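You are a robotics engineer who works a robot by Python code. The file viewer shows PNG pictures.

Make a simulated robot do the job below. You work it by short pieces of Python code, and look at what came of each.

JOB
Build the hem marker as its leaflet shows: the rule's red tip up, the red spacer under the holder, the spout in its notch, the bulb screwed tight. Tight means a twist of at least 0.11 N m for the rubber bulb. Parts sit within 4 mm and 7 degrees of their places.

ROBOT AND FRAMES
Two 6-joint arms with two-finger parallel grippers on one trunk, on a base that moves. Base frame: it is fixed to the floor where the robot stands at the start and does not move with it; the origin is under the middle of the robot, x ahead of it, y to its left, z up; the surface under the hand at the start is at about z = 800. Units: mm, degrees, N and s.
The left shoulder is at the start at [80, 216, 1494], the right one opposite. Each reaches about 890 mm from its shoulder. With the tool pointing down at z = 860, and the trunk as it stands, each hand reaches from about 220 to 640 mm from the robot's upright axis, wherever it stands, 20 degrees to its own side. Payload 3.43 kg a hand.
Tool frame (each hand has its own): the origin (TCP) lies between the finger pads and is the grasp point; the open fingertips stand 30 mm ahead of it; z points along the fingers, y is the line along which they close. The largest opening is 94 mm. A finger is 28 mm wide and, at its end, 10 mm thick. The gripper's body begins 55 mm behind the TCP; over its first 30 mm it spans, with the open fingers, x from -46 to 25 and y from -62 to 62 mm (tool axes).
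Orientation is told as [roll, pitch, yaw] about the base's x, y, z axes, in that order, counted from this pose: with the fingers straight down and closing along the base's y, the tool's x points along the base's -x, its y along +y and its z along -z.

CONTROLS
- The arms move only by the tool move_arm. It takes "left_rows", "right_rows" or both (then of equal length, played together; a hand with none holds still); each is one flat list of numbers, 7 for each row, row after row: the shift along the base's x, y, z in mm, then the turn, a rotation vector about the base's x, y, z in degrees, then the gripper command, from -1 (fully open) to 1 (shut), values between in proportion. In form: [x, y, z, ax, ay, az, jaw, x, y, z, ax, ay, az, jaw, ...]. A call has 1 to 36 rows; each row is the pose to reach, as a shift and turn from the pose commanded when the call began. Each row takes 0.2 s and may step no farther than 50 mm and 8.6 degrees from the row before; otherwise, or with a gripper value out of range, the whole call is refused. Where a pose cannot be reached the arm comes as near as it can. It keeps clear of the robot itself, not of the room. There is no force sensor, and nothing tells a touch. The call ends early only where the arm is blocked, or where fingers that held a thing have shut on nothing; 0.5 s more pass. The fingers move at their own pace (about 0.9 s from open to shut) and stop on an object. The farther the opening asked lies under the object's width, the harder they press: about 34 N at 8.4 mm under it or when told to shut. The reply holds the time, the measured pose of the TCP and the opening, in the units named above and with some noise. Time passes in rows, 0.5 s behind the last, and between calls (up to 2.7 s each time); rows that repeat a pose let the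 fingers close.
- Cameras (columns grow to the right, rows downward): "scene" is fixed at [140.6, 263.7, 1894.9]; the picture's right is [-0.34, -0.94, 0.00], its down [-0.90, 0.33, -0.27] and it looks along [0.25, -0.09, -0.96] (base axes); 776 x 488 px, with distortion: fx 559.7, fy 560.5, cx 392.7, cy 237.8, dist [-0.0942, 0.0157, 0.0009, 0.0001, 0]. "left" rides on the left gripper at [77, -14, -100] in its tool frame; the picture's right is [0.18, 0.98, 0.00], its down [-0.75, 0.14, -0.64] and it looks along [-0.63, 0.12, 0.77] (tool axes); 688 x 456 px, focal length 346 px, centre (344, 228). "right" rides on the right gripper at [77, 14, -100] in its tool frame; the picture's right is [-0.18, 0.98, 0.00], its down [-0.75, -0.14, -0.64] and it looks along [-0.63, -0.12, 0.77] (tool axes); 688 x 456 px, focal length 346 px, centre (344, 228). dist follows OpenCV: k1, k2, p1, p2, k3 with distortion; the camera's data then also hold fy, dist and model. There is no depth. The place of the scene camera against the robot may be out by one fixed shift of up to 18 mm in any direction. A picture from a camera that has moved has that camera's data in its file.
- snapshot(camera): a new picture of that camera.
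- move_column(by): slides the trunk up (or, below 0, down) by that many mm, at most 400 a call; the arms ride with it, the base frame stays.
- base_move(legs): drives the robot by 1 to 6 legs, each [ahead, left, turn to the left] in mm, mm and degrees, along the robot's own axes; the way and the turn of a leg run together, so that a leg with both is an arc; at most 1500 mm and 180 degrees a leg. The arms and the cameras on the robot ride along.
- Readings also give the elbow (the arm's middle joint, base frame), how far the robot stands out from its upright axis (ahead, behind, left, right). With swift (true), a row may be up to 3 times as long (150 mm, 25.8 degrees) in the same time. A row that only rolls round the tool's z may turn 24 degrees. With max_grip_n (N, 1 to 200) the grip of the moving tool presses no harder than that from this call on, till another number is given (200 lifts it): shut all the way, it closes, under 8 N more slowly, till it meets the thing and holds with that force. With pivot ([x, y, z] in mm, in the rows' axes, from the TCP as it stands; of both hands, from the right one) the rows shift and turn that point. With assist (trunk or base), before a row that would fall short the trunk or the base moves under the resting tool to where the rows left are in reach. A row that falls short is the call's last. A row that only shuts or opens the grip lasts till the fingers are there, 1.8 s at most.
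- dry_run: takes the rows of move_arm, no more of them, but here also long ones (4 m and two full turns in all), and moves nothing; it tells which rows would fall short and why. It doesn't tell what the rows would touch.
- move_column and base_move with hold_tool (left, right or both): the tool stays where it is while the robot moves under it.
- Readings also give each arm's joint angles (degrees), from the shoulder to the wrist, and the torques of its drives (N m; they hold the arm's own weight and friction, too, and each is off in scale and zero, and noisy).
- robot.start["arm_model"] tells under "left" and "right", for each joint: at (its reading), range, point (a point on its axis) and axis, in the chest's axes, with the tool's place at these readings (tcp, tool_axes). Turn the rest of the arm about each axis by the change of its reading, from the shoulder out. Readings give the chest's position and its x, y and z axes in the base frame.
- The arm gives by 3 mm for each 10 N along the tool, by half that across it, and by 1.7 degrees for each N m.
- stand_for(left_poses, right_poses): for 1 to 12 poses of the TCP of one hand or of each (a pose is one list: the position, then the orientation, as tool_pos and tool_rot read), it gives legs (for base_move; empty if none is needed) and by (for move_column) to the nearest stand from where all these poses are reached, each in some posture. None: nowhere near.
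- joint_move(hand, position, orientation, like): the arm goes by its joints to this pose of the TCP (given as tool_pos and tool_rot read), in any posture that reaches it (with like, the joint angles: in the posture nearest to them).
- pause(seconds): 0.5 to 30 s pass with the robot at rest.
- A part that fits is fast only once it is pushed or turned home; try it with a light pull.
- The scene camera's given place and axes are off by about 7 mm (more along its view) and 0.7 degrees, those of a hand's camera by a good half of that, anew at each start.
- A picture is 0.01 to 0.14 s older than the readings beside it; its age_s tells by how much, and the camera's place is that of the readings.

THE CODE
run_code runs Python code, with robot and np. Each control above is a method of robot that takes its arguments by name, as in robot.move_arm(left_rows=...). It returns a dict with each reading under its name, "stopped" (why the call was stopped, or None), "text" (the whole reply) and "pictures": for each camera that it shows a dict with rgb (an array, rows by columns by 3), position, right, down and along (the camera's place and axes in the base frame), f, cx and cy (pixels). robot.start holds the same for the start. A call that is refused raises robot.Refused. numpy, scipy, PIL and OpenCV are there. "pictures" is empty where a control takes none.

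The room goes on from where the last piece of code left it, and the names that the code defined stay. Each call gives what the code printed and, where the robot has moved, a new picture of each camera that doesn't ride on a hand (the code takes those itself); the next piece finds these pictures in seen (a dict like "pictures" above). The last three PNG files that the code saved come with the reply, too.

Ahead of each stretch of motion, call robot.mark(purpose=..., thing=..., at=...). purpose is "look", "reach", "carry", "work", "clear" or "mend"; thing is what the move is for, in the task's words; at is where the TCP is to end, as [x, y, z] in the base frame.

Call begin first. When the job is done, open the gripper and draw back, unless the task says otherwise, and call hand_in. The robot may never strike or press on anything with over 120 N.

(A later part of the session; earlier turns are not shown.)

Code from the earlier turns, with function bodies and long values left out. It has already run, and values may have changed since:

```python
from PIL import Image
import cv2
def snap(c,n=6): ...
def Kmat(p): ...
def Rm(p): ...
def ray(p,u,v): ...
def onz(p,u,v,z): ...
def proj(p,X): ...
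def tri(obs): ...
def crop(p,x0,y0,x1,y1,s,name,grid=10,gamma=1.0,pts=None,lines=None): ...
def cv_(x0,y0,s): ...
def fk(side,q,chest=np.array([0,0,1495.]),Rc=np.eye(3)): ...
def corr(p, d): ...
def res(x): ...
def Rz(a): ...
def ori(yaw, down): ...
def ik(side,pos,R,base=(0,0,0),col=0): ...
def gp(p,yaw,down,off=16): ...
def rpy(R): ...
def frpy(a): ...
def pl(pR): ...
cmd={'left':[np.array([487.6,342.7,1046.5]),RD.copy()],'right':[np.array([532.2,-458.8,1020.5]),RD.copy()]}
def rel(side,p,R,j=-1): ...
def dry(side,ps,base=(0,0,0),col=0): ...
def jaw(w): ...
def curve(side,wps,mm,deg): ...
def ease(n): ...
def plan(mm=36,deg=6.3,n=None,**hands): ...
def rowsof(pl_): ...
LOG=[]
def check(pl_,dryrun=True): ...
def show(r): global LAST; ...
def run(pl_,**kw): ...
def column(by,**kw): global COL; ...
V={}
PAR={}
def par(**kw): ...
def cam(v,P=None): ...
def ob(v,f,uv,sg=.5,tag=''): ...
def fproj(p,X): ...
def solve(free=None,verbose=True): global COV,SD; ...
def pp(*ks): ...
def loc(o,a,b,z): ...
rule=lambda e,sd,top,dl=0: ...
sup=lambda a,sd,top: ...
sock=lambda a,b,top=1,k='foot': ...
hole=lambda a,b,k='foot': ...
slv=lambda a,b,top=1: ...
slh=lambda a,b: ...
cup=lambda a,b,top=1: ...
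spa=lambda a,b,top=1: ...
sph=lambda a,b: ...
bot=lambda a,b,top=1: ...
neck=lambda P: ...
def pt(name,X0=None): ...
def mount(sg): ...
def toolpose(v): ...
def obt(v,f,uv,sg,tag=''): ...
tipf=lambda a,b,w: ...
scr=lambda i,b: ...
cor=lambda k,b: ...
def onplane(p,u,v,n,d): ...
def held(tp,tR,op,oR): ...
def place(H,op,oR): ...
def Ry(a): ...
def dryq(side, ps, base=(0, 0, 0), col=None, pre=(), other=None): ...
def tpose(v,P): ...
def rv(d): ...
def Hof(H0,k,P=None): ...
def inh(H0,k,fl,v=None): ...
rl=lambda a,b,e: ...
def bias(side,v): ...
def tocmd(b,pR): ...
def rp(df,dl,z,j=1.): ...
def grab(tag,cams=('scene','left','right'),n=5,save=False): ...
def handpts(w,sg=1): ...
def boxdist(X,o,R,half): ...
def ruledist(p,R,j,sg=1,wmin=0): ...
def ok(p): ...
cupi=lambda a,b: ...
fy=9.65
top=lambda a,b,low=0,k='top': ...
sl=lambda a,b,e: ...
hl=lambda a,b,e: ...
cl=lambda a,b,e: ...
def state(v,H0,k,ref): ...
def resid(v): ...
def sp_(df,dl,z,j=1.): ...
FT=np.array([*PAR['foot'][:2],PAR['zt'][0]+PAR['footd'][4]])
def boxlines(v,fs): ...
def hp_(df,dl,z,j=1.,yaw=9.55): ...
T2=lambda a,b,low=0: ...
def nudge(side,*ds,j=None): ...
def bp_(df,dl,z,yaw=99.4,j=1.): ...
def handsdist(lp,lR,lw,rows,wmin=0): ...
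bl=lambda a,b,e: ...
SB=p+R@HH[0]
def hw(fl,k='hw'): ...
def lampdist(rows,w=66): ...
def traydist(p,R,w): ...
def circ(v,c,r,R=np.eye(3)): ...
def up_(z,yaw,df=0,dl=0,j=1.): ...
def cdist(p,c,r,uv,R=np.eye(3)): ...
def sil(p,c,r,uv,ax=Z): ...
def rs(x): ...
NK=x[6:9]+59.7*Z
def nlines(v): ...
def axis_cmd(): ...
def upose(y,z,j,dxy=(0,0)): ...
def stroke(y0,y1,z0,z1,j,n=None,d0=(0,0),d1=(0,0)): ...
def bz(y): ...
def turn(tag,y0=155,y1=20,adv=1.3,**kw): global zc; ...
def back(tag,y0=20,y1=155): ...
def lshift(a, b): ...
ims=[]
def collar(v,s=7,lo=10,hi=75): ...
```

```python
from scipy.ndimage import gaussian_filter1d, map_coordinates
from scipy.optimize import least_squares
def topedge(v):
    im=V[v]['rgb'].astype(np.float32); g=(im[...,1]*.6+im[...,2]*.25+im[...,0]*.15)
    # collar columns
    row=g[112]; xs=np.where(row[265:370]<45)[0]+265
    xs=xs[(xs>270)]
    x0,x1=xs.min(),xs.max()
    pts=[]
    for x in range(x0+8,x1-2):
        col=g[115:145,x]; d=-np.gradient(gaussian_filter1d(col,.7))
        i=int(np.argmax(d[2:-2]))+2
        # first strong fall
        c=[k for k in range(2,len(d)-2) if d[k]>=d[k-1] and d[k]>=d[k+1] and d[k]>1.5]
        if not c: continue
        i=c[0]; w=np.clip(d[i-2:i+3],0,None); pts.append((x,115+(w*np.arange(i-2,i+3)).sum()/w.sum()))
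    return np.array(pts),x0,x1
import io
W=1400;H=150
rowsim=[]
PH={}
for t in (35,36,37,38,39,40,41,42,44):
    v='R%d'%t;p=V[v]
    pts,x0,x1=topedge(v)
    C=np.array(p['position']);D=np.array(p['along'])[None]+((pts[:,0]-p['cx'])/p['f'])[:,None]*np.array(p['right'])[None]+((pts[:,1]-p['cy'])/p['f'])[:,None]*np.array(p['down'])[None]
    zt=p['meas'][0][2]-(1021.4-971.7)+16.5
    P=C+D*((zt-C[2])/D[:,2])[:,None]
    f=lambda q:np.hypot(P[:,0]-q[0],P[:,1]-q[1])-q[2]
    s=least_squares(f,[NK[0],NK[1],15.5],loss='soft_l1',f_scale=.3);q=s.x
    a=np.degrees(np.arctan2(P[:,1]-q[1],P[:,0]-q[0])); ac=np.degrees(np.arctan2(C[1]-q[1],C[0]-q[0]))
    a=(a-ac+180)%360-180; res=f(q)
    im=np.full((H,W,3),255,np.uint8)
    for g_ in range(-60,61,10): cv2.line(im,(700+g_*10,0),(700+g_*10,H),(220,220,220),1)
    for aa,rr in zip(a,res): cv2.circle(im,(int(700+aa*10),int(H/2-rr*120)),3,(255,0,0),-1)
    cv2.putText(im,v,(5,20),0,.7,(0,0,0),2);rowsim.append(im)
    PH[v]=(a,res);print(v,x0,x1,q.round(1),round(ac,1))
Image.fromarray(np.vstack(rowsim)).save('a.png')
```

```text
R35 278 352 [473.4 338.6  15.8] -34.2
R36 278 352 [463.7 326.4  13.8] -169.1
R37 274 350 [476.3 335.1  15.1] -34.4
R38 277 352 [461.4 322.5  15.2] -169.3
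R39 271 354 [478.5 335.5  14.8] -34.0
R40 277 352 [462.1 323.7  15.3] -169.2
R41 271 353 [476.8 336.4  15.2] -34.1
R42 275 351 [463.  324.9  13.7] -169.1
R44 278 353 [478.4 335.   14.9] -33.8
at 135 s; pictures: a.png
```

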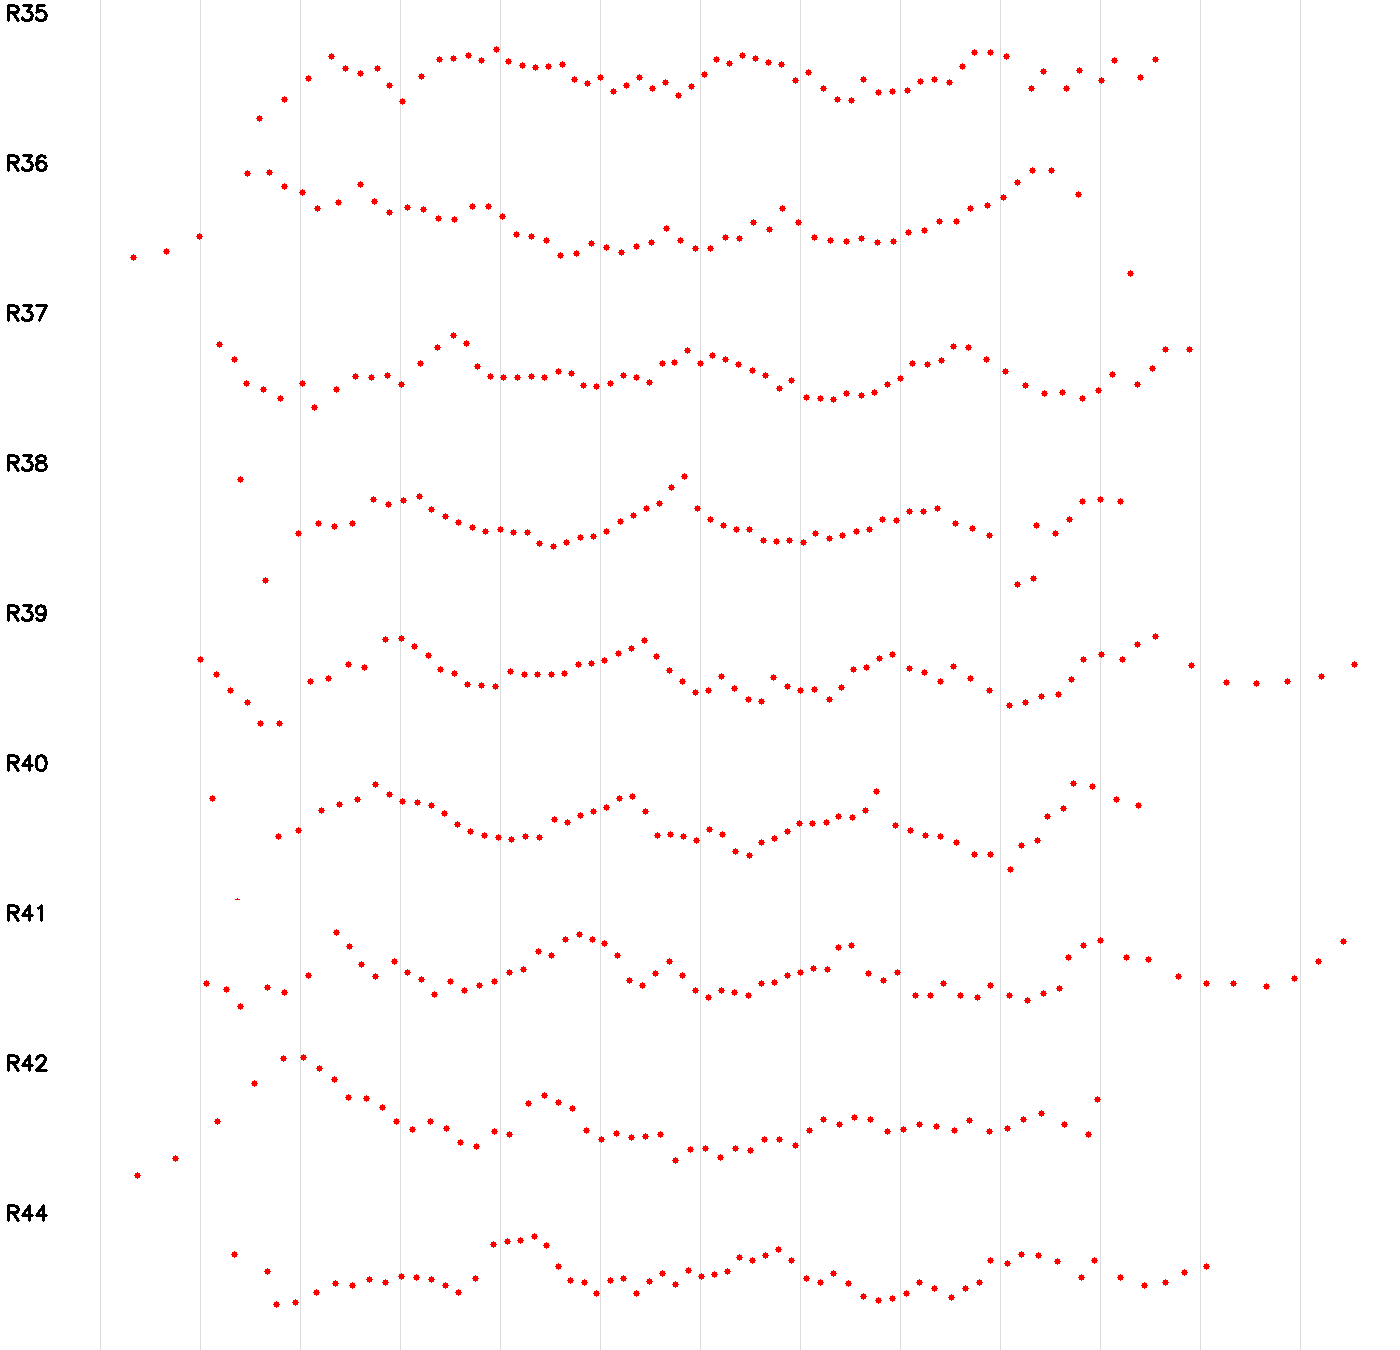

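```python
turn(45,adv=1.0,max_grip_n=10)
print(lshift('L34','L45'))
def phase(v,draw=None):
    p=V[v];pts,x0,x1=topedge(v)
    C=np.array(p['position']);D=np.array(p['along'])[None]+((pts[:,0]-p['cx'])/p['f'])[:,None]*np.array(p['right'])[None]+((pts[:,1]-p['cy'])/p['f'])[:,None]*np.array(p['down'])[None]
    zt=p['meas'][0][2]-(1021.4-971.7)+16.5
    P=C+D*((zt-C[2])/D[:,2])[:,None]
    keep=np.ones(len(P),bool)
    f=lambda q:np.hypot(P[:,0]-q[0],P[:,1]-q[1])-15.1
    m=P[len(P)//2,:2];u=(m-C[:2])/np.linalg.norm(m-C[:2])
    q=least_squares(f,m+15*u,loss='cauchy',f_scale=.2).x
    ac=np.degrees(np.arctan2(C[1]-q[1],C[0]-q[0]))
    a=(np.degrees(np.arctan2(P[:,1]-q[1],P[:,0]-q[0]))-ac+180)%360-180;res=f(q);k=abs(res)<.5
    A=np.c_[np.cos(np.radians(14*a)),np.sin(np.radians(14*a)),np.ones_like(a),a,a*a]
    c=np.linalg.lstsq(A[k],res[k],rcond=None)[0]
    ph=np.degrees(np.arctan2(c[1],c[0]))/14
    if draw is not None:
        im=np.full((H,W,3),255,np.uint8)
        for g_ in range(-60,61,10): cv2.line(im,(700+g_*10,0),(700+g_*10,H),(220,220,220),1)
        for aa,rr in zip(a,res): cv2.circle(im,(int(700+aa*10),int(H/2-rr*120)),3,(255,0,0),-1)
        cv2.putText(im,v,(5,20),0,.7,(0,0,0),2);draw.append(im)
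    return round(ph,1),round(np.hypot(c[0],c[1]),3),int(k.sum())
dr=[]
for t in (35,36,37,38,39,40,41,42,44,45): print(t,phase('R%d'%t,dr))
Image.fromarray(np.vstack(dr[-4:])).save('b.png')
Image.fromarray(np.hstack([collar('R44'),collar('R45')])).save('c.png')
```

```text
t 140.2 stopped None chest [0.4, 0.8, 1391.5] base [5.6, -1.2, 25.5]
  left [456.4, 403.7, 961.9] dev [ 2.02 -0.8  -0.17] [ 0.03 -0.2  -0.03] w 21.2 q [10.0, 34.2, 0.0, 60.5, 45.5, -112.0, -104.9] tq [0.52, 18.71, -0.37, 4.45, 0.97, -0.11, -0.09]
  right [457.6, 330.1, 1020.7] dev [-0.83 -0.14  0.34] [0.43 0.26 0.19] w 40.1 q [-44.7, 20.6, 0.0, 94.4, -32.9, -83.4, 44.9] tq [-0.45, 14.64, 1.5, 6.93, -0.78, 0.54, 0.16]
[ 0.57 -0.04 -0.48]
(array([ 0.28, -2.4 ], dtype=float32), 0.993)
35 (np.float64(4.6), np.float64(0.081), 61)
36 (np.float64(4.0), np.float64(0.065), 54)
37 (np.float64(0.0), np.float64(0.164), 66)
38 (np.float64(-3.8), np.float64(0.165), 60)
39 (np.float64(-6.0), np.float64(0.163), 71)
40 (np.float64(-8.1), np.float64(0.165), 61)
41 (np.float64(-10.7), np.float64(0.169), 70)
42 (np.float64(-10.2), np.float64(0.131), 54)
44 (np.float64(6.5), np.float64(0.122), 64)
45 (np.float64(7.5), np.float64(0.076), 56)
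at 140 s; pictures: scene, a.png, b.png, c.png
```

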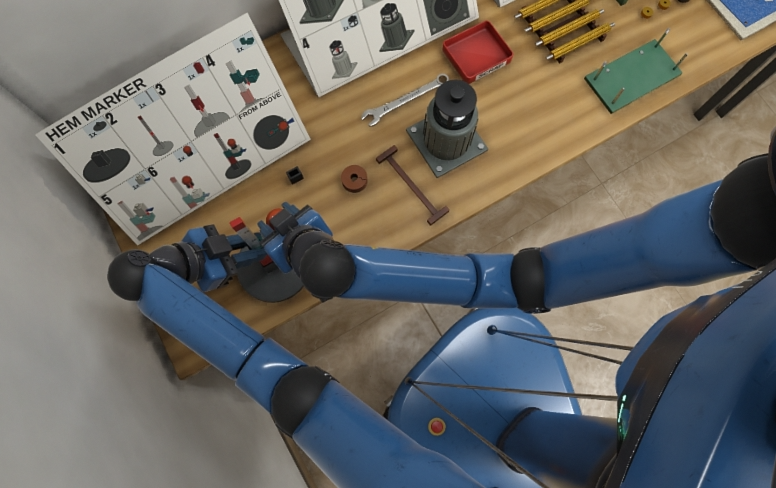

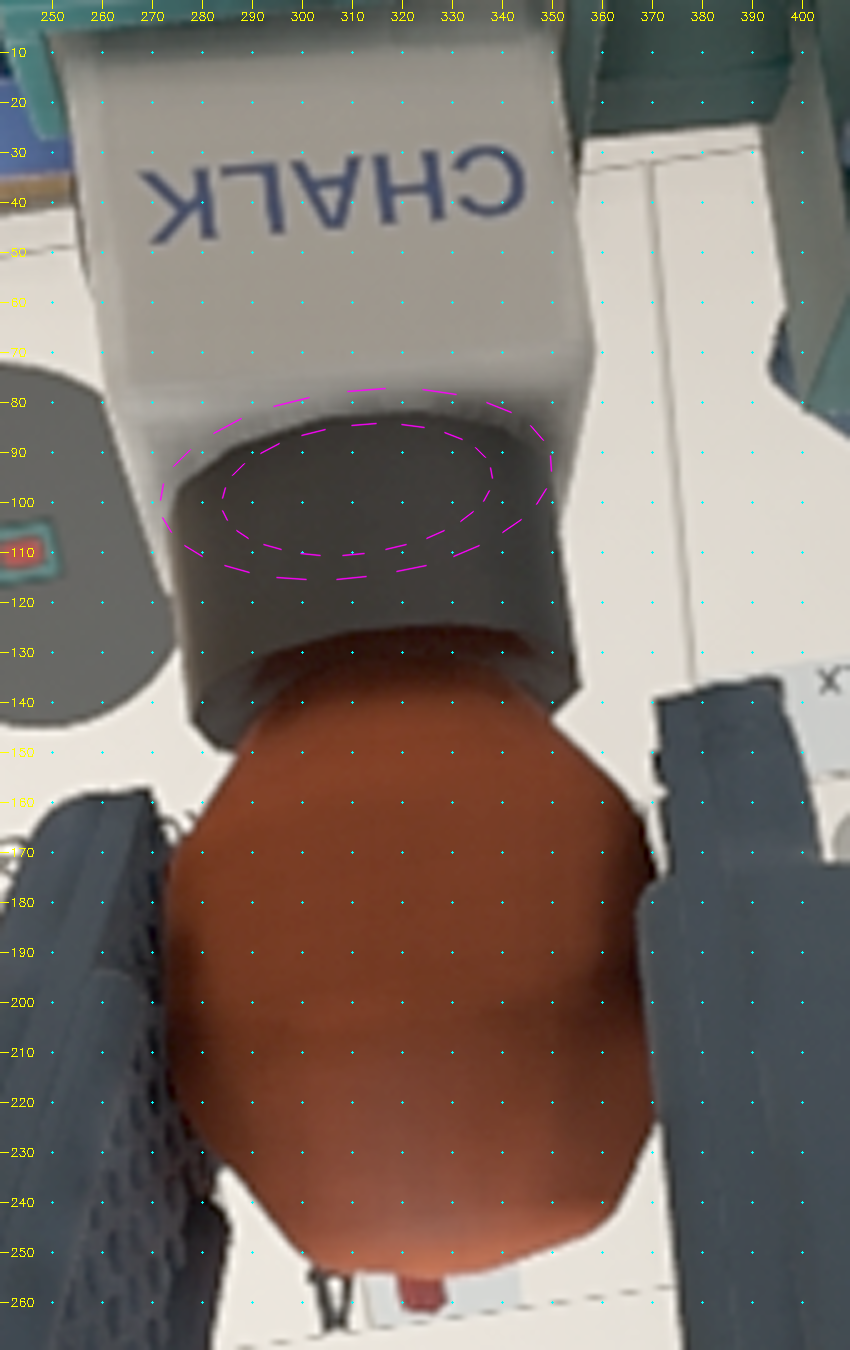

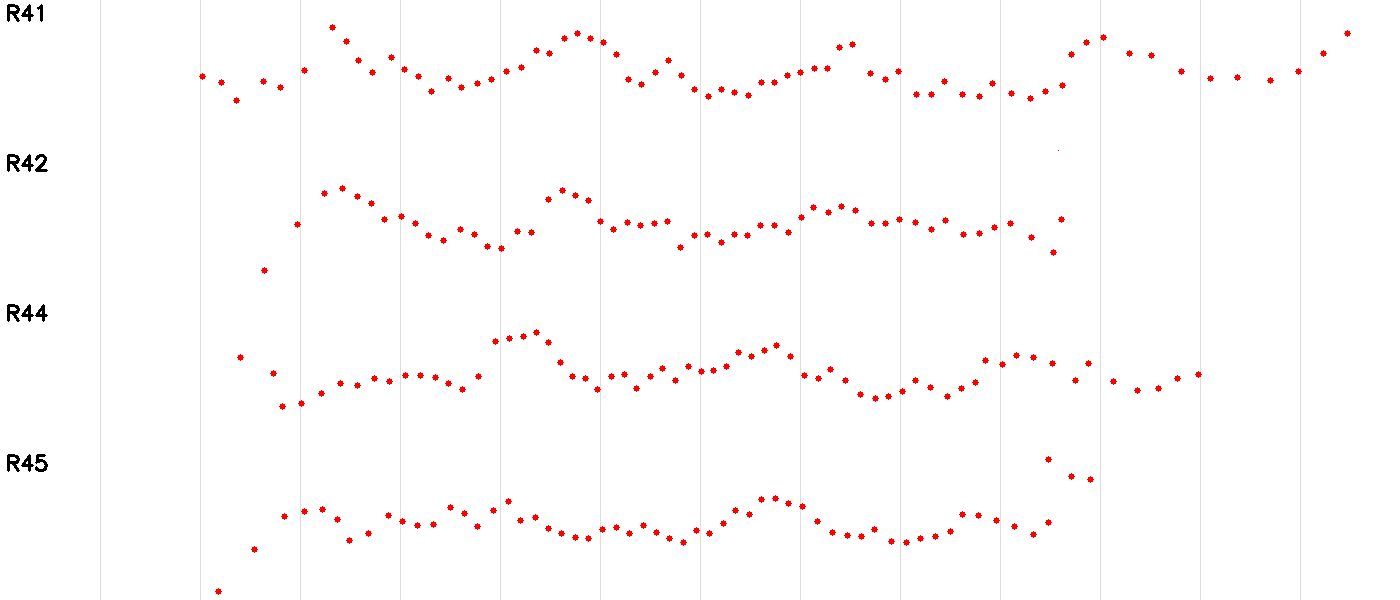

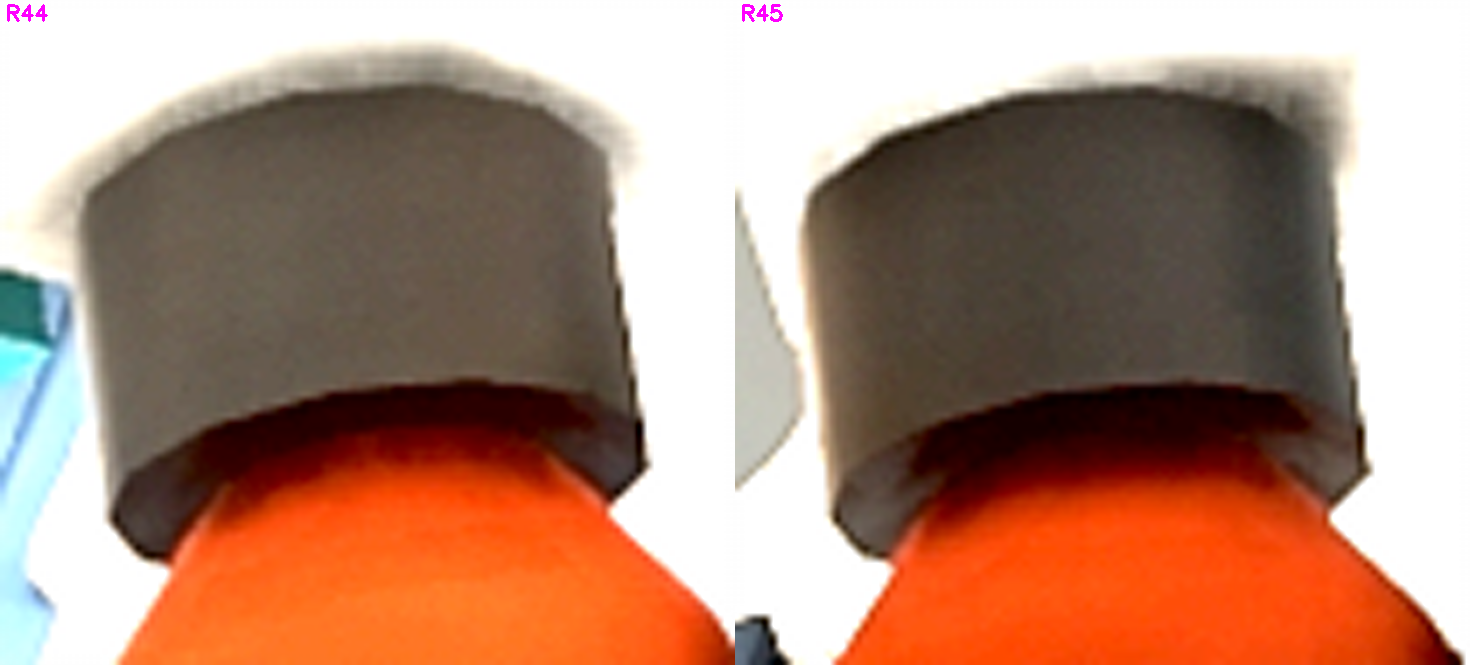

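```python
def tshift(a,b,box,init=(0,0)):
    x0,y0,x1,y1=box
    A=cv2.cvtColor(V[a]['rgb'],cv2.COLOR_RGB2GRAY).astype(np.float32)[y0:y1,x0:x1];B_=cv2.cvtColor(V[b]['rgb'],cv2.COLOR_RGB2GRAY).astype(np.float32)
    ya=max(0,y0-20);m=cv2.matchTemplate(B_[ya:y1+20,x0-20:x1+20],A,cv2.TM_CCOEFF_NORMED);_,_,_,loc=cv2.minMaxLoc(m)
    Wm=np.array([[1,0,x0-20+loc[0]],[0,1,ya+loc[1]]],np.float32)
    cc,Wm=cv2.findTransformECC(A,B_,Wm,cv2.MOTION_TRANSLATION,(3,200,1e-7),None,1);return Wm[:,2]-[x0,y0]
def advs(tags):
    for t in tags:
        v='R%d'%t
        tx=tshift('R42',v,(262,22,348,50));ct=tshift('R42',v,(284,116,348,140));cb=tshift('R42',v,(276,80,316,100));cup=tshift('R42',v,(356,10,400,27))
        print(t,'text',tx.round(2),'collar top',ct.round(2),'collar bottom',cb.round(2),'cup',cup.round(2),'| text-top',round(tx[1]-ct[1],2),'text-bot',round(tx[1]-cb[1],2),'text-cup',(tx-cup).round(2))
advs((36,38,40,42,45))
```

```text
36 text [  1.65 -11.44] collar top [ 1.3  -1.86] collar bottom [ 11.18 -10.98] cup [-0.95 -6.04] | text-top -9.59 text-bot -0.46 text-cup [ 2.6 -5.4]
38 text [ 0.91 -6.48] collar top [ 0.2  -0.82] collar bottom [ 8.23 -6.47] cup [ 0.4  -2.77] | text-top -5.66 text-bot -0.0 text-cup [ 0.51 -3.71]
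40 text [ 0.97 -5.11] collar top [ 0.23 -2.5 ] collar bottom [ 2.28 -4.11] cup [ 1.19 -2.66] | text-top -2.6 text-bot -0.99 text-cup [-0.22 -2.45]
42 text [0. 0.] collar top [0. 0.] collar bottom [0. 0.] cup [0. 0.] | text-top 0.0 text-bot 0.0 text-cup [0. 0.]
45 text [1.43 2.07] collar top [-0.09 -0.77] collar bottom [-1.8   0.71] cup [-0.04  2.68] | text-top 2.84 text-bot 1.37 text-cup [ 1.48 -0.6 ]
at 140 s; pictures: none, as the robot has not moved
```

```python
back(46)
print(phase('R46'),lshift('L34','L46'))
turn(47,adv=0.7,max_grip_n=10)
print(lshift('L34','L47'))
dr=[]
for t in (44,45,46,47): print(t,phase('R%d'%t,dr))
Image.fromarray(np.vstack(dr[-4:])).save('b.png')
Image.fromarray(np.hstack([collar('R46'),collar('R47')])).save('c.png')
advs((42,45,47))
```

```text
t 145.0 stopped None chest [0.4, 0.6, 1391.6] base [5.6, -1.2, 25.5]
  left [456.4, 403.7, 962.0] dev [ 2.02 -0.8  -0.07] [ 0.02 -0.13 -0.1 ] w 21.2 q [10.0, 34.2, 0.0, 60.6, 45.4, -112.0, -104.8] tq [0.22, 18.86, -0.96, 4.51, 1.11, -0.26, -0.13]
  right [475.7, 329.5, 1020.9] dev [-2.07 -0.81  0.34] [-0.02  0.12  0.17] w 47.7 q [-18.4, 48.6, 0.0, 45.5, 44.0, -107.8, -102.3] tq [-0.9, 20.24, 1.07, 6.48, 0.71, -0.22, 0.35]
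[-1.64 -0.83 -0.16]
(np.float64(1.6), np.float64(0.143), 66) (array([-0.19, -1.65], dtype=float32), 0.998)
t 150.3 stopped None chest [0.3, 0.7, 1391.6] base [5.6, -1.2, 25.5]
  left [456.2, 403.6, 962.0] dev [ 1.82 -0.9  -0.07] [ 0.05 -0.34 -0.58] w 21.2 q [9.8, 34.4, 0.0, 60.3, 45.1, -112.2, -105.4] tq [0.71, 18.42, -0.49, 4.38, 1.24, -0.13, 0.09]
  right [457.4, 330.8, 1017.8] dev [-1.03  0.56 -1.86] [ 0.1  -0.28  0.7 ] w 40.0 q [-44.8, 20.3, 0.0, 94.5, -33.1, -82.8, 44.3] tq [0.09, 13.77, 1.09, 5.27, -0.59, 0.08, 0.42]
[-1.12 -0.23 -0.56]
(array([5.71, 0.43], dtype=float32), 0.988)
44 (np.float64(6.5), np.float64(0.122), 64)
45 (np.float64(7.5), np.float64(0.076), 56)
46 (np.float64(1.6), np.float64(0.143), 66)
47 (np.float64(7.0), np.float64(0.121), 57)
42 text [0. 0.] collar top [0. 0.] collar bottom [0. 0.] cup [0. 0.] | text-top 0.0 text-bot 0.0 text-cup [0. 0.]
45 text [1.43 2.07] collar top [-0.09 -0.77] collar bottom [-1.8   0.71] cup [-0.04  2.68] | text-top 2.84 text-bot 1.37 text-cup [ 1.48 -0.6 ]
47 text [6.7 4.1] collar top [0.73 0.98] collar bottom [-1.36  2.99] cup [1.34 5.34] | text-top 3.12 text-bot 1.11 text-cup [ 5.36 -1.24]
at 150 s; pictures: scene, a.png, b.png, c.png
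```

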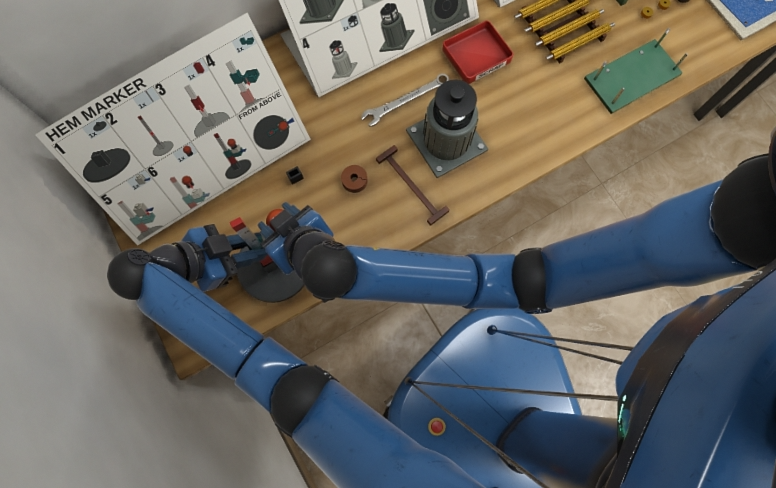

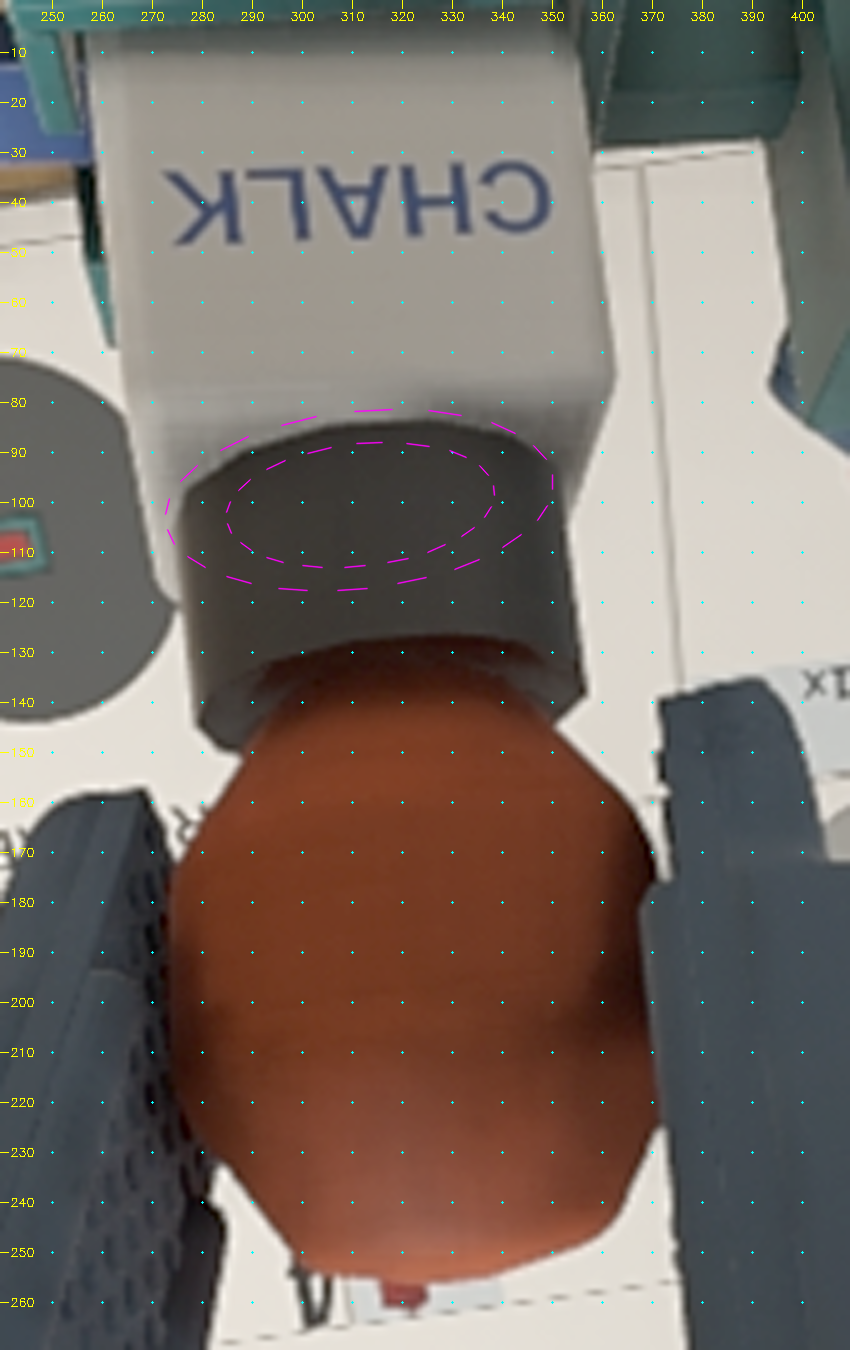

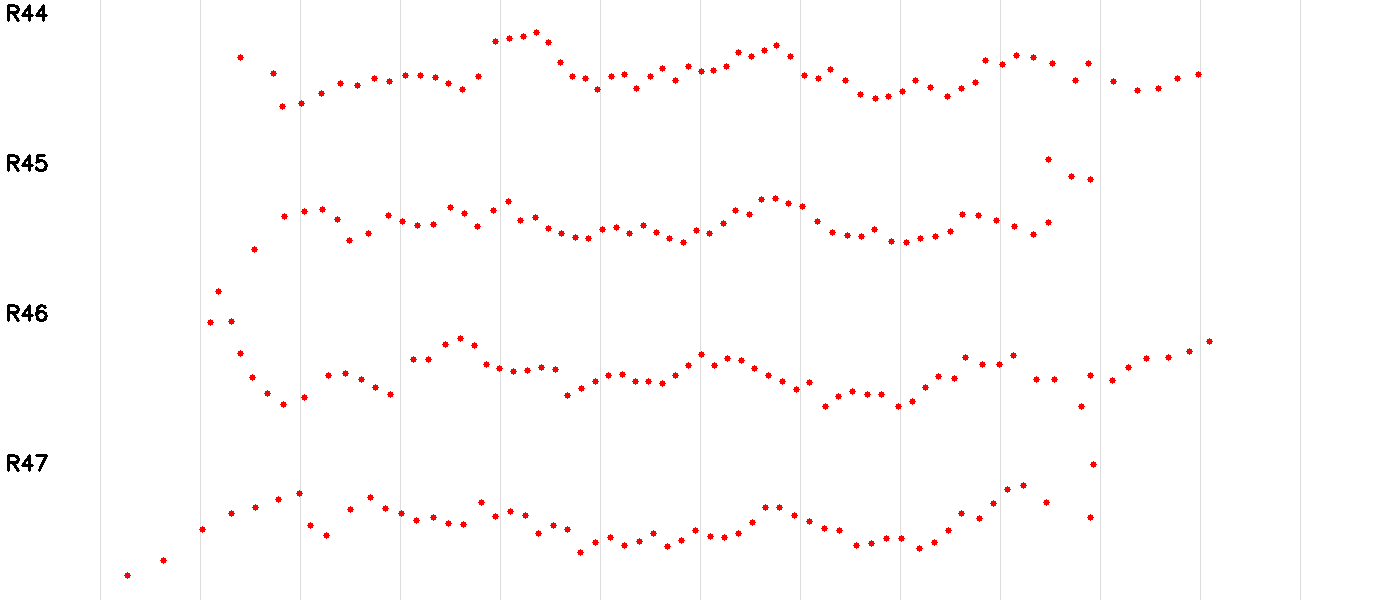

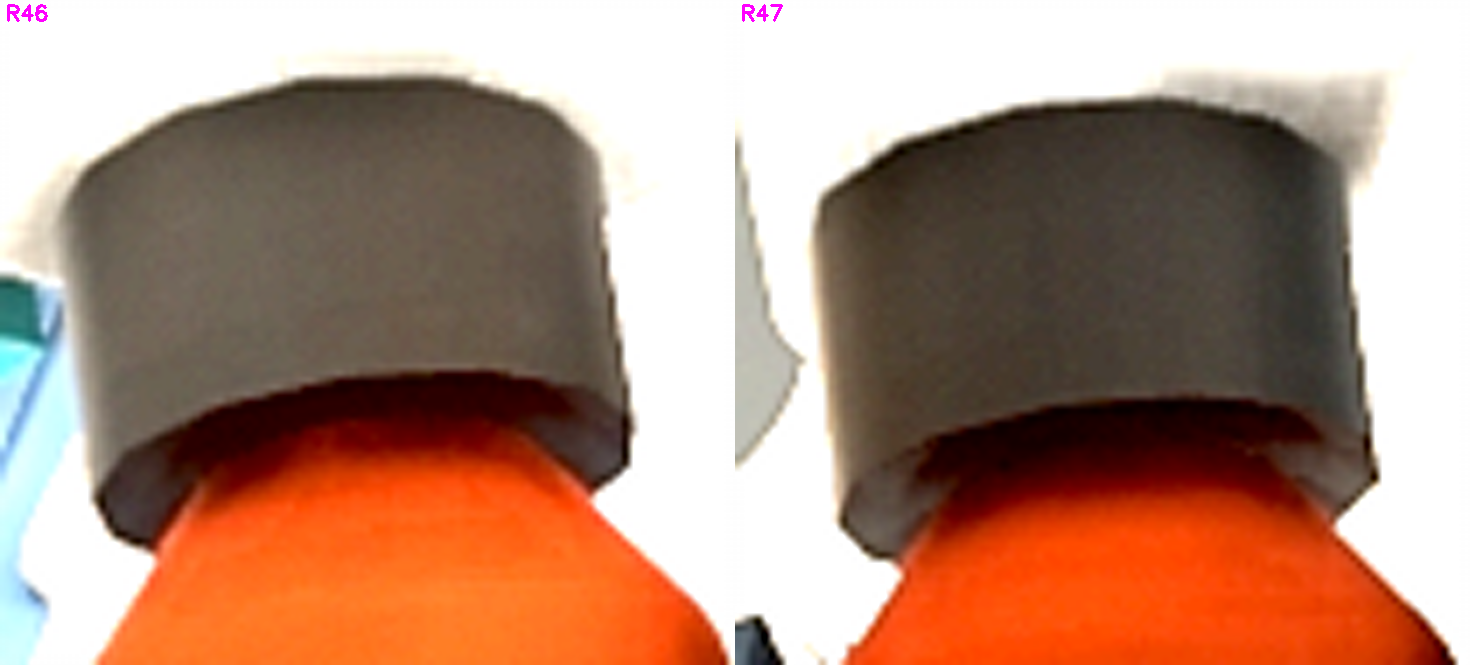

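```python
c1=cmd['right']
print('rule clearance',[round(float(np.min(ruledist(c1[0],c1[1],jaw(w),1))),1) for w in (48,54,58)] )
robot.mark(purpose='clear',thing='rubber bulb',at=[float(v) for v in c1[0]])
r=run({'right':[(c1[0],c1[1],jaw(52))]})
grab(48)
def camrot(a,b,mask):
    A=cv2.cvtColor(V[a]['rgb'],cv2.COLOR_RGB2GRAY);B_=cv2.cvtColor(V[b]['rgb'],cv2.COLOR_RGB2GRAY)
    p0=cv2.goodFeaturesToTrack(A,200,.02,5,mask=mask);p1,st,_=cv2.calcOpticalFlowPyrLK(A,B_,p0,None,winSize=(15,15))
    k=st[:,0]==1;return p0[k,0],p1[k,0]
m=np.zeros((456,688),np.uint8);m[105:300,0:160]=255
p0,p1=camrot('R47','R48',m);print('right bg shift',np.median(p1-p0,0))
print(lshift('L34','L48'),lshift('L47','L48'))
advs((45,47,48));print(phase('R48'))
Image.fromarray(np.hstack([crop(V[v],220,0,440,270,3,'a.png',gamma=.6,grid=0) for v in ('R45','R47','R48')])).save('a.png')
```

```text
rule clearance [4.6, 1.7, 0.0]
t 151.0 stopped None chest [0.2, 0.7, 1391.5] base [5.6, -1.2, 25.5]
  left [456.2, 403.8, 962.0] dev [ 1.82 -0.7  -0.07] [ 0.02 -0.13 -0.  ] w 21.2 q [10.0, 34.2, 0.0, 60.7, 45.4, -111.9, -104.8] tq [0.39, 18.39, -0.49, 4.39, 1.2, -0.24, -0.11]
  right [457.0, 329.9, 1018.3] dev [-1.43 -0.34 -1.36] [ 0.2   0.07 -0.09] w 52.2 q [-44.9, 20.5, 0.0, 94.1, -33.2, -83.2, 45.2] tq [-1.01, 14.49, 1.11, 5.67, -0.61, 0.42, 0.31]
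right bg shift [7.31 2.46]
(array([-0.36, -1.76], dtype=float32), 0.997) (array([-6.06, -2.16], dtype=float32), 0.994)
45 text [1.43 2.07] collar top [-0.09 -0.77] collar bottom [-1.8   0.71] cup [-0.04  2.68] | text-top 2.84 text-bot 1.37 text-cup [ 1.48 -0.6 ]
47 text [6.7 4.1] collar top [0.73 0.98] collar bottom [-1.36  2.99] cup [1.34 5.34] | text-top 3.12 text-bot 1.11 text-cup [ 5.36 -1.24]
48 text [5.65 7.63] collar top [1.95 3.8 ] collar bottom [-0.11  6.55] cup [1.76 7.89] | text-top 3.83 text-bot 1.08 text-cup [ 3.9  -0.26]
(np.float64(9.7), np.float64(0.109), 56)
at 151 s; pictures: scene, a.png
```

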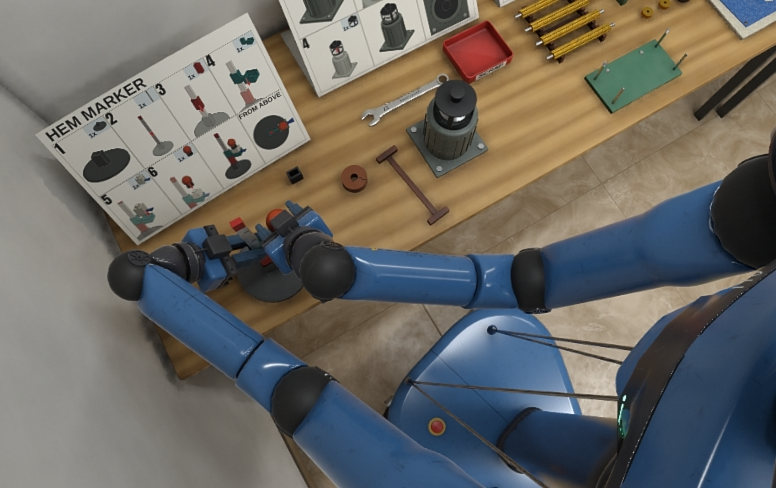

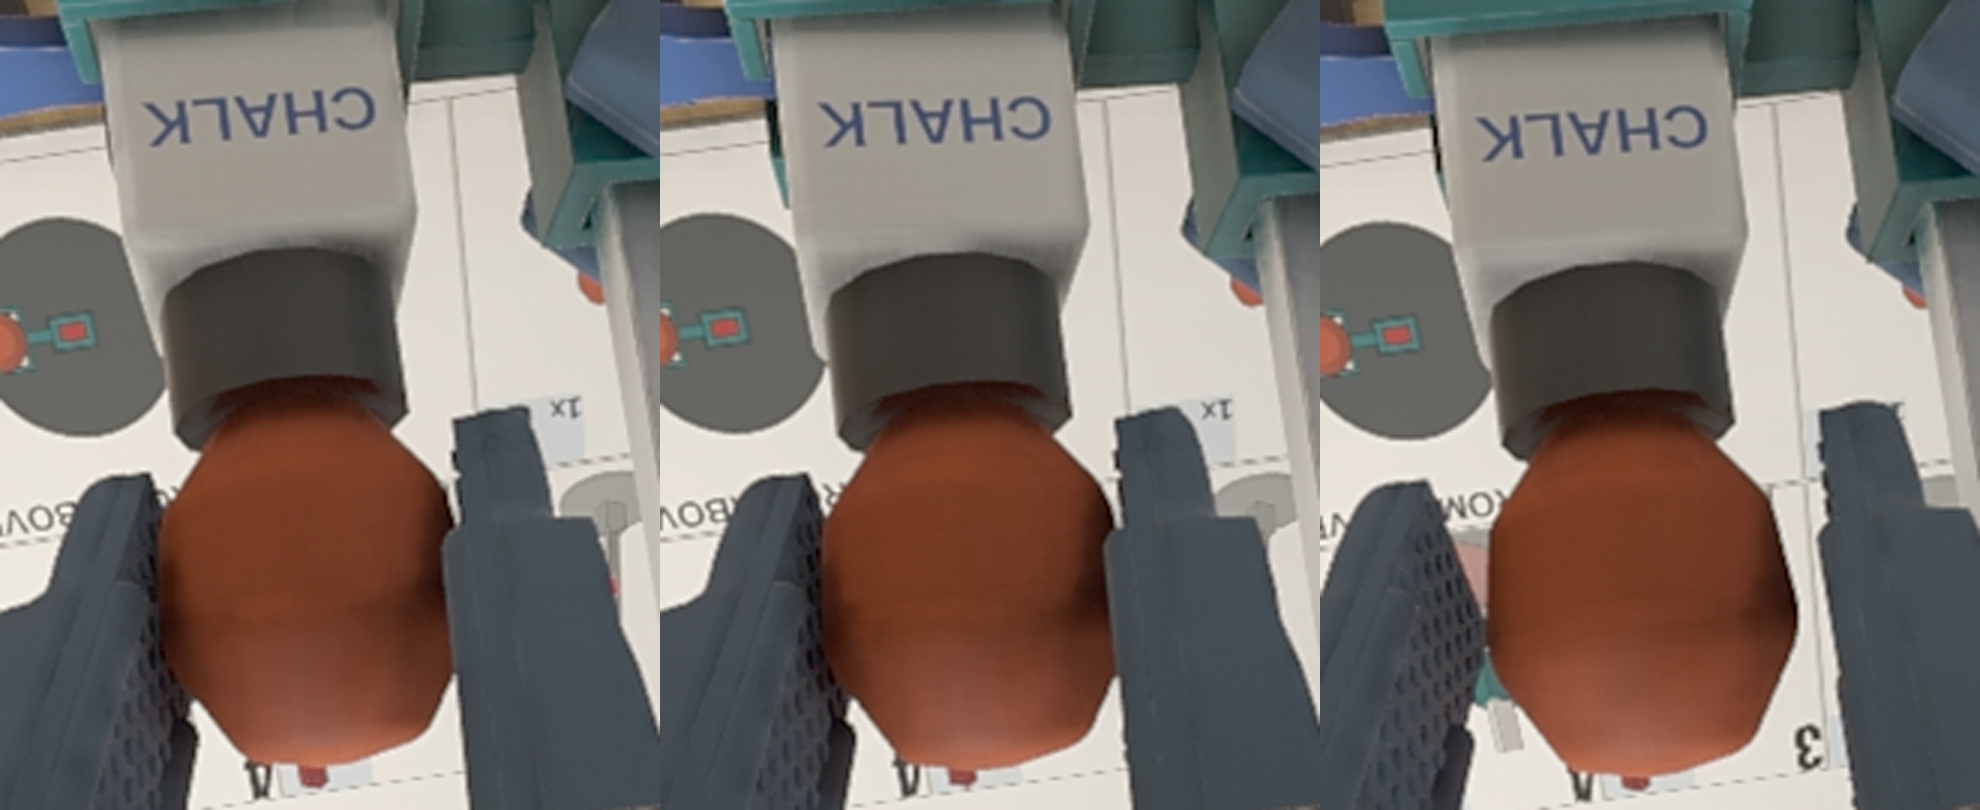

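```python
import types
fs=[k for k,v in globals().items() if isinstance(v,types.FunctionType) and v.__module__ not in (None,) and not k.startswith('_')]
print(fs)
print(PAR,fy,FT,SB,NK)
crop(V['R48'],200,0,440,110,6,'a.png',gamma=.8)
crop(V['R46'],170,0,410,130,6,'b.png',gamma=.8)
```

```text
['least_squares', 'gaussian_filter1d', 'map_coordinates']
{'cS': array([ 2.53, -3.42,  2.27,  0.07,  0.57,  0.26]), 'cL': array([ 0.18,  2.12,  3.58, -0.29, -0.13,  0.29]), 'cR': array([ 7.04, -1.72,  1.69, -0.58,  0.14,  0.17]), 'zt': array([800.8]), 'rule': array([386.42,  24.96,  17.57]), 'ruled': array([277.94,  17.68,   9.66,  13.39]), 'foot': array([457.26, 387.34,   9.59]), 'footd': array([24.17, 32.18, 10.69, 18.32, 61.43, 13.86]), 'hold': array([417.9 , 580.04, -15.26]), 'holdd': array([28.4 , 20.7 , 19.12, 10.27, 44.06, 53.64, 42.77, 25.22]), 'spa': array([ 513.23, -213.43,   28.92]), 'spad': array([18.7 , 26.69, 11.23, 18.36, 53.86]), 'bot': array([452.42, 200.53,   4.51]), 'botd': array([34.35, 47.4 , 58.73]), 'sup': array([53.35, 11.38, 49.2 ]), 'disc': array([571.85, 174.81, 820.57]), 'bolt': array([632.24,  19.72, 813.55]), 'plate': array([641.66,  34.43, 808.09]), 'leafR': array([690.99, 231.91, 805.12]), 'leafL': array([594.23, 639.23, 805.46]), 'nL0': array([-0.07, -0.18,  0.11,  0.03,  0.02, -0.03]), 'g1': array([ 525.11, -407.62,  806.7 ]), 'nR0': array([ 0.09, -0.05,  0.02,  0.01,  0.02,  0.01]), 'g2': array([ 626.38, -390.1 ,  808.19]), 'g3': array([ 555.39, -601.81,  823.47]), 'dot': array([ 621.45, -444.85,  814.63]), 'pl2': array([516.31,  12.2 , 807.33]), 'pl3': array([ 538.03, -115.07,  806.96]), 'bolt2': array([530.93,   1.89, 813.69]), 'bolt3': array([ 548.27, -100.9 ,  812.18]), 'nL1': array([ 0.1 , -0.07,  0.3 ,  0.01,  0.05,  0.05]), 'nR1': array([-0.02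, -0.03, -0.2 , -0.02, -0.01,  0.  ]), 'tip': array([13.18,  0.54, 29.11]), 'scr': array([ 24.19,  38.86,  21.32, -64.44]), 'cor': array([ 22.67,  46.99, -55.15]), 'cor2': array([ 23.46,  46.56, -74.37]), 'nL2': array([ 0.11,  0.61,  0.02, -0.06,  0.02,  0.01]), 'nR2': array([ 0.36,  0.57,  0.2 , -0.04,  0.06, -0.  ]), 'hr': array([-0.95,  0.09,  2.81,  0.02,  0.23,  0.32]), 'nL5': array([-1.06,  1.55,  0.37, -0.03, -0.03, -0.03]), 'nR5': array([ 0.14,  0.04, -0.07, -0.01, -0.01, -0.  ]), 'nL6': array([ 0.02, -1.14, -0.2 ,  0.04,  0.02, -0.  ]), 'nR6': array([-0.09,  0.07,  0.03, -0.01, -0.02, -0.01]), 'nL7': array([ 0.13, -0.08, -0.6 ,  0.03,  0.02,  0.01]), 'nR7': array([-0.2 , -0.11, -0.06,  0.03, -0.04, -0.02]), 'cupi': array([37.15]), 'nL13': array([ 0.7 , -0.08, -0.16, -0.  ,  0.02,  0.01]), 'top': array([456.91, 387.68,   9.23]), 'topz': array([1093.34]), 'topd': array([ 9.56, 17.19, 22.66]), 'hs': array([ 0.03, -0.01,  0.13,  0.26, -0.2 , -0.17]), 'hh': array([ 1.62, -0.01,  0.41,  0.08,  0.01,  0.24]), 'nL15': array([-0.15,  0.26,  0.09, -0.03, -0.05, -0.04]), 'nL16': array([ 0.08, -0.41,  0.23,  0.03,  0.01,  0.06]), 'nR16': array([-0.24,  0.27,  0.01,  0.  , -0.02,  0.02]), 'nR15': array([ 0.19,  0.41, -0.15, -0.04,  0.04, -0.01]), 'leafTR': array([ 832.55,  267.86, 1065.2 ]), 'leafTL': array([ 737.17,  672.58, 1064.82]), 'nL17': array([ 0.08, -0.43,  0.  ,  0.03,  0.02,  0.03]), 'nR17': array([ 0.96, -0.29,  0.6 , -0.  ,  0.04,  0.04]), 'nL18': array([ 0.17, -0.32, -0.09,  0.03,  0.01,  0.03]), 'nR18': array([ 0.93,  0.25, -0.03, -0.02,  0.06,  0.03]), 'top2': array([457.53, 387.33,   9.32]), 'nR23': array([ 0.9 ,  1.16, -0.19, -0.01,  0.08, -0.  ]), 'nL23': array([ 0.02, -0.7 ,  0.24,  0.  , -0.02,  0.04]), 'nR25': array([ 0.57,  1.06, -0.15, -0.05,  0.16,  0.03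]), 'nL25': array([-0.56, -1.4 ,  0.3 ,  0.02, -0.08,  0.01]), 'hb': array([-0.51,  0.14,  0.43, -0.12,  0.09,  0.1 ]), 'bw': array([34.62]), 'nR29': array([-0.17, -0.43, -0.56,  0.06,  0.02, -0.03]), 'nL29': array([ 0.56,  0.5 , -0.04, -0.01,  0.  , -0.  ]), 'nR30': array([ 0.43,  0.1 , -0.28, -0.  ,  0.04, -0.04]), 'nL30': array([ 0.18, -0.12,  0.52,  0.04,  0.03,  0.02]), 'hw': array([-0.93,  0.05,  0.89,  2.61,  0.09, -0.01]), 'nL31': array([ 0.27, -0.45,  0.52,  0.02,  0.01,  0.01]), 'nR31': array([0.44, 0.17, 0.12, 0.01, 0.03, 0.03]), 'nR34': array([-0.65, -0.45,  1.15, -0.01, -0.02,  0.03])} 9.65 [457.26 387.34 862.23] [457.86 386.3  917.33] [466.37 333.25 981.2 ]
at 151 s; pictures: a.png, b.png
```

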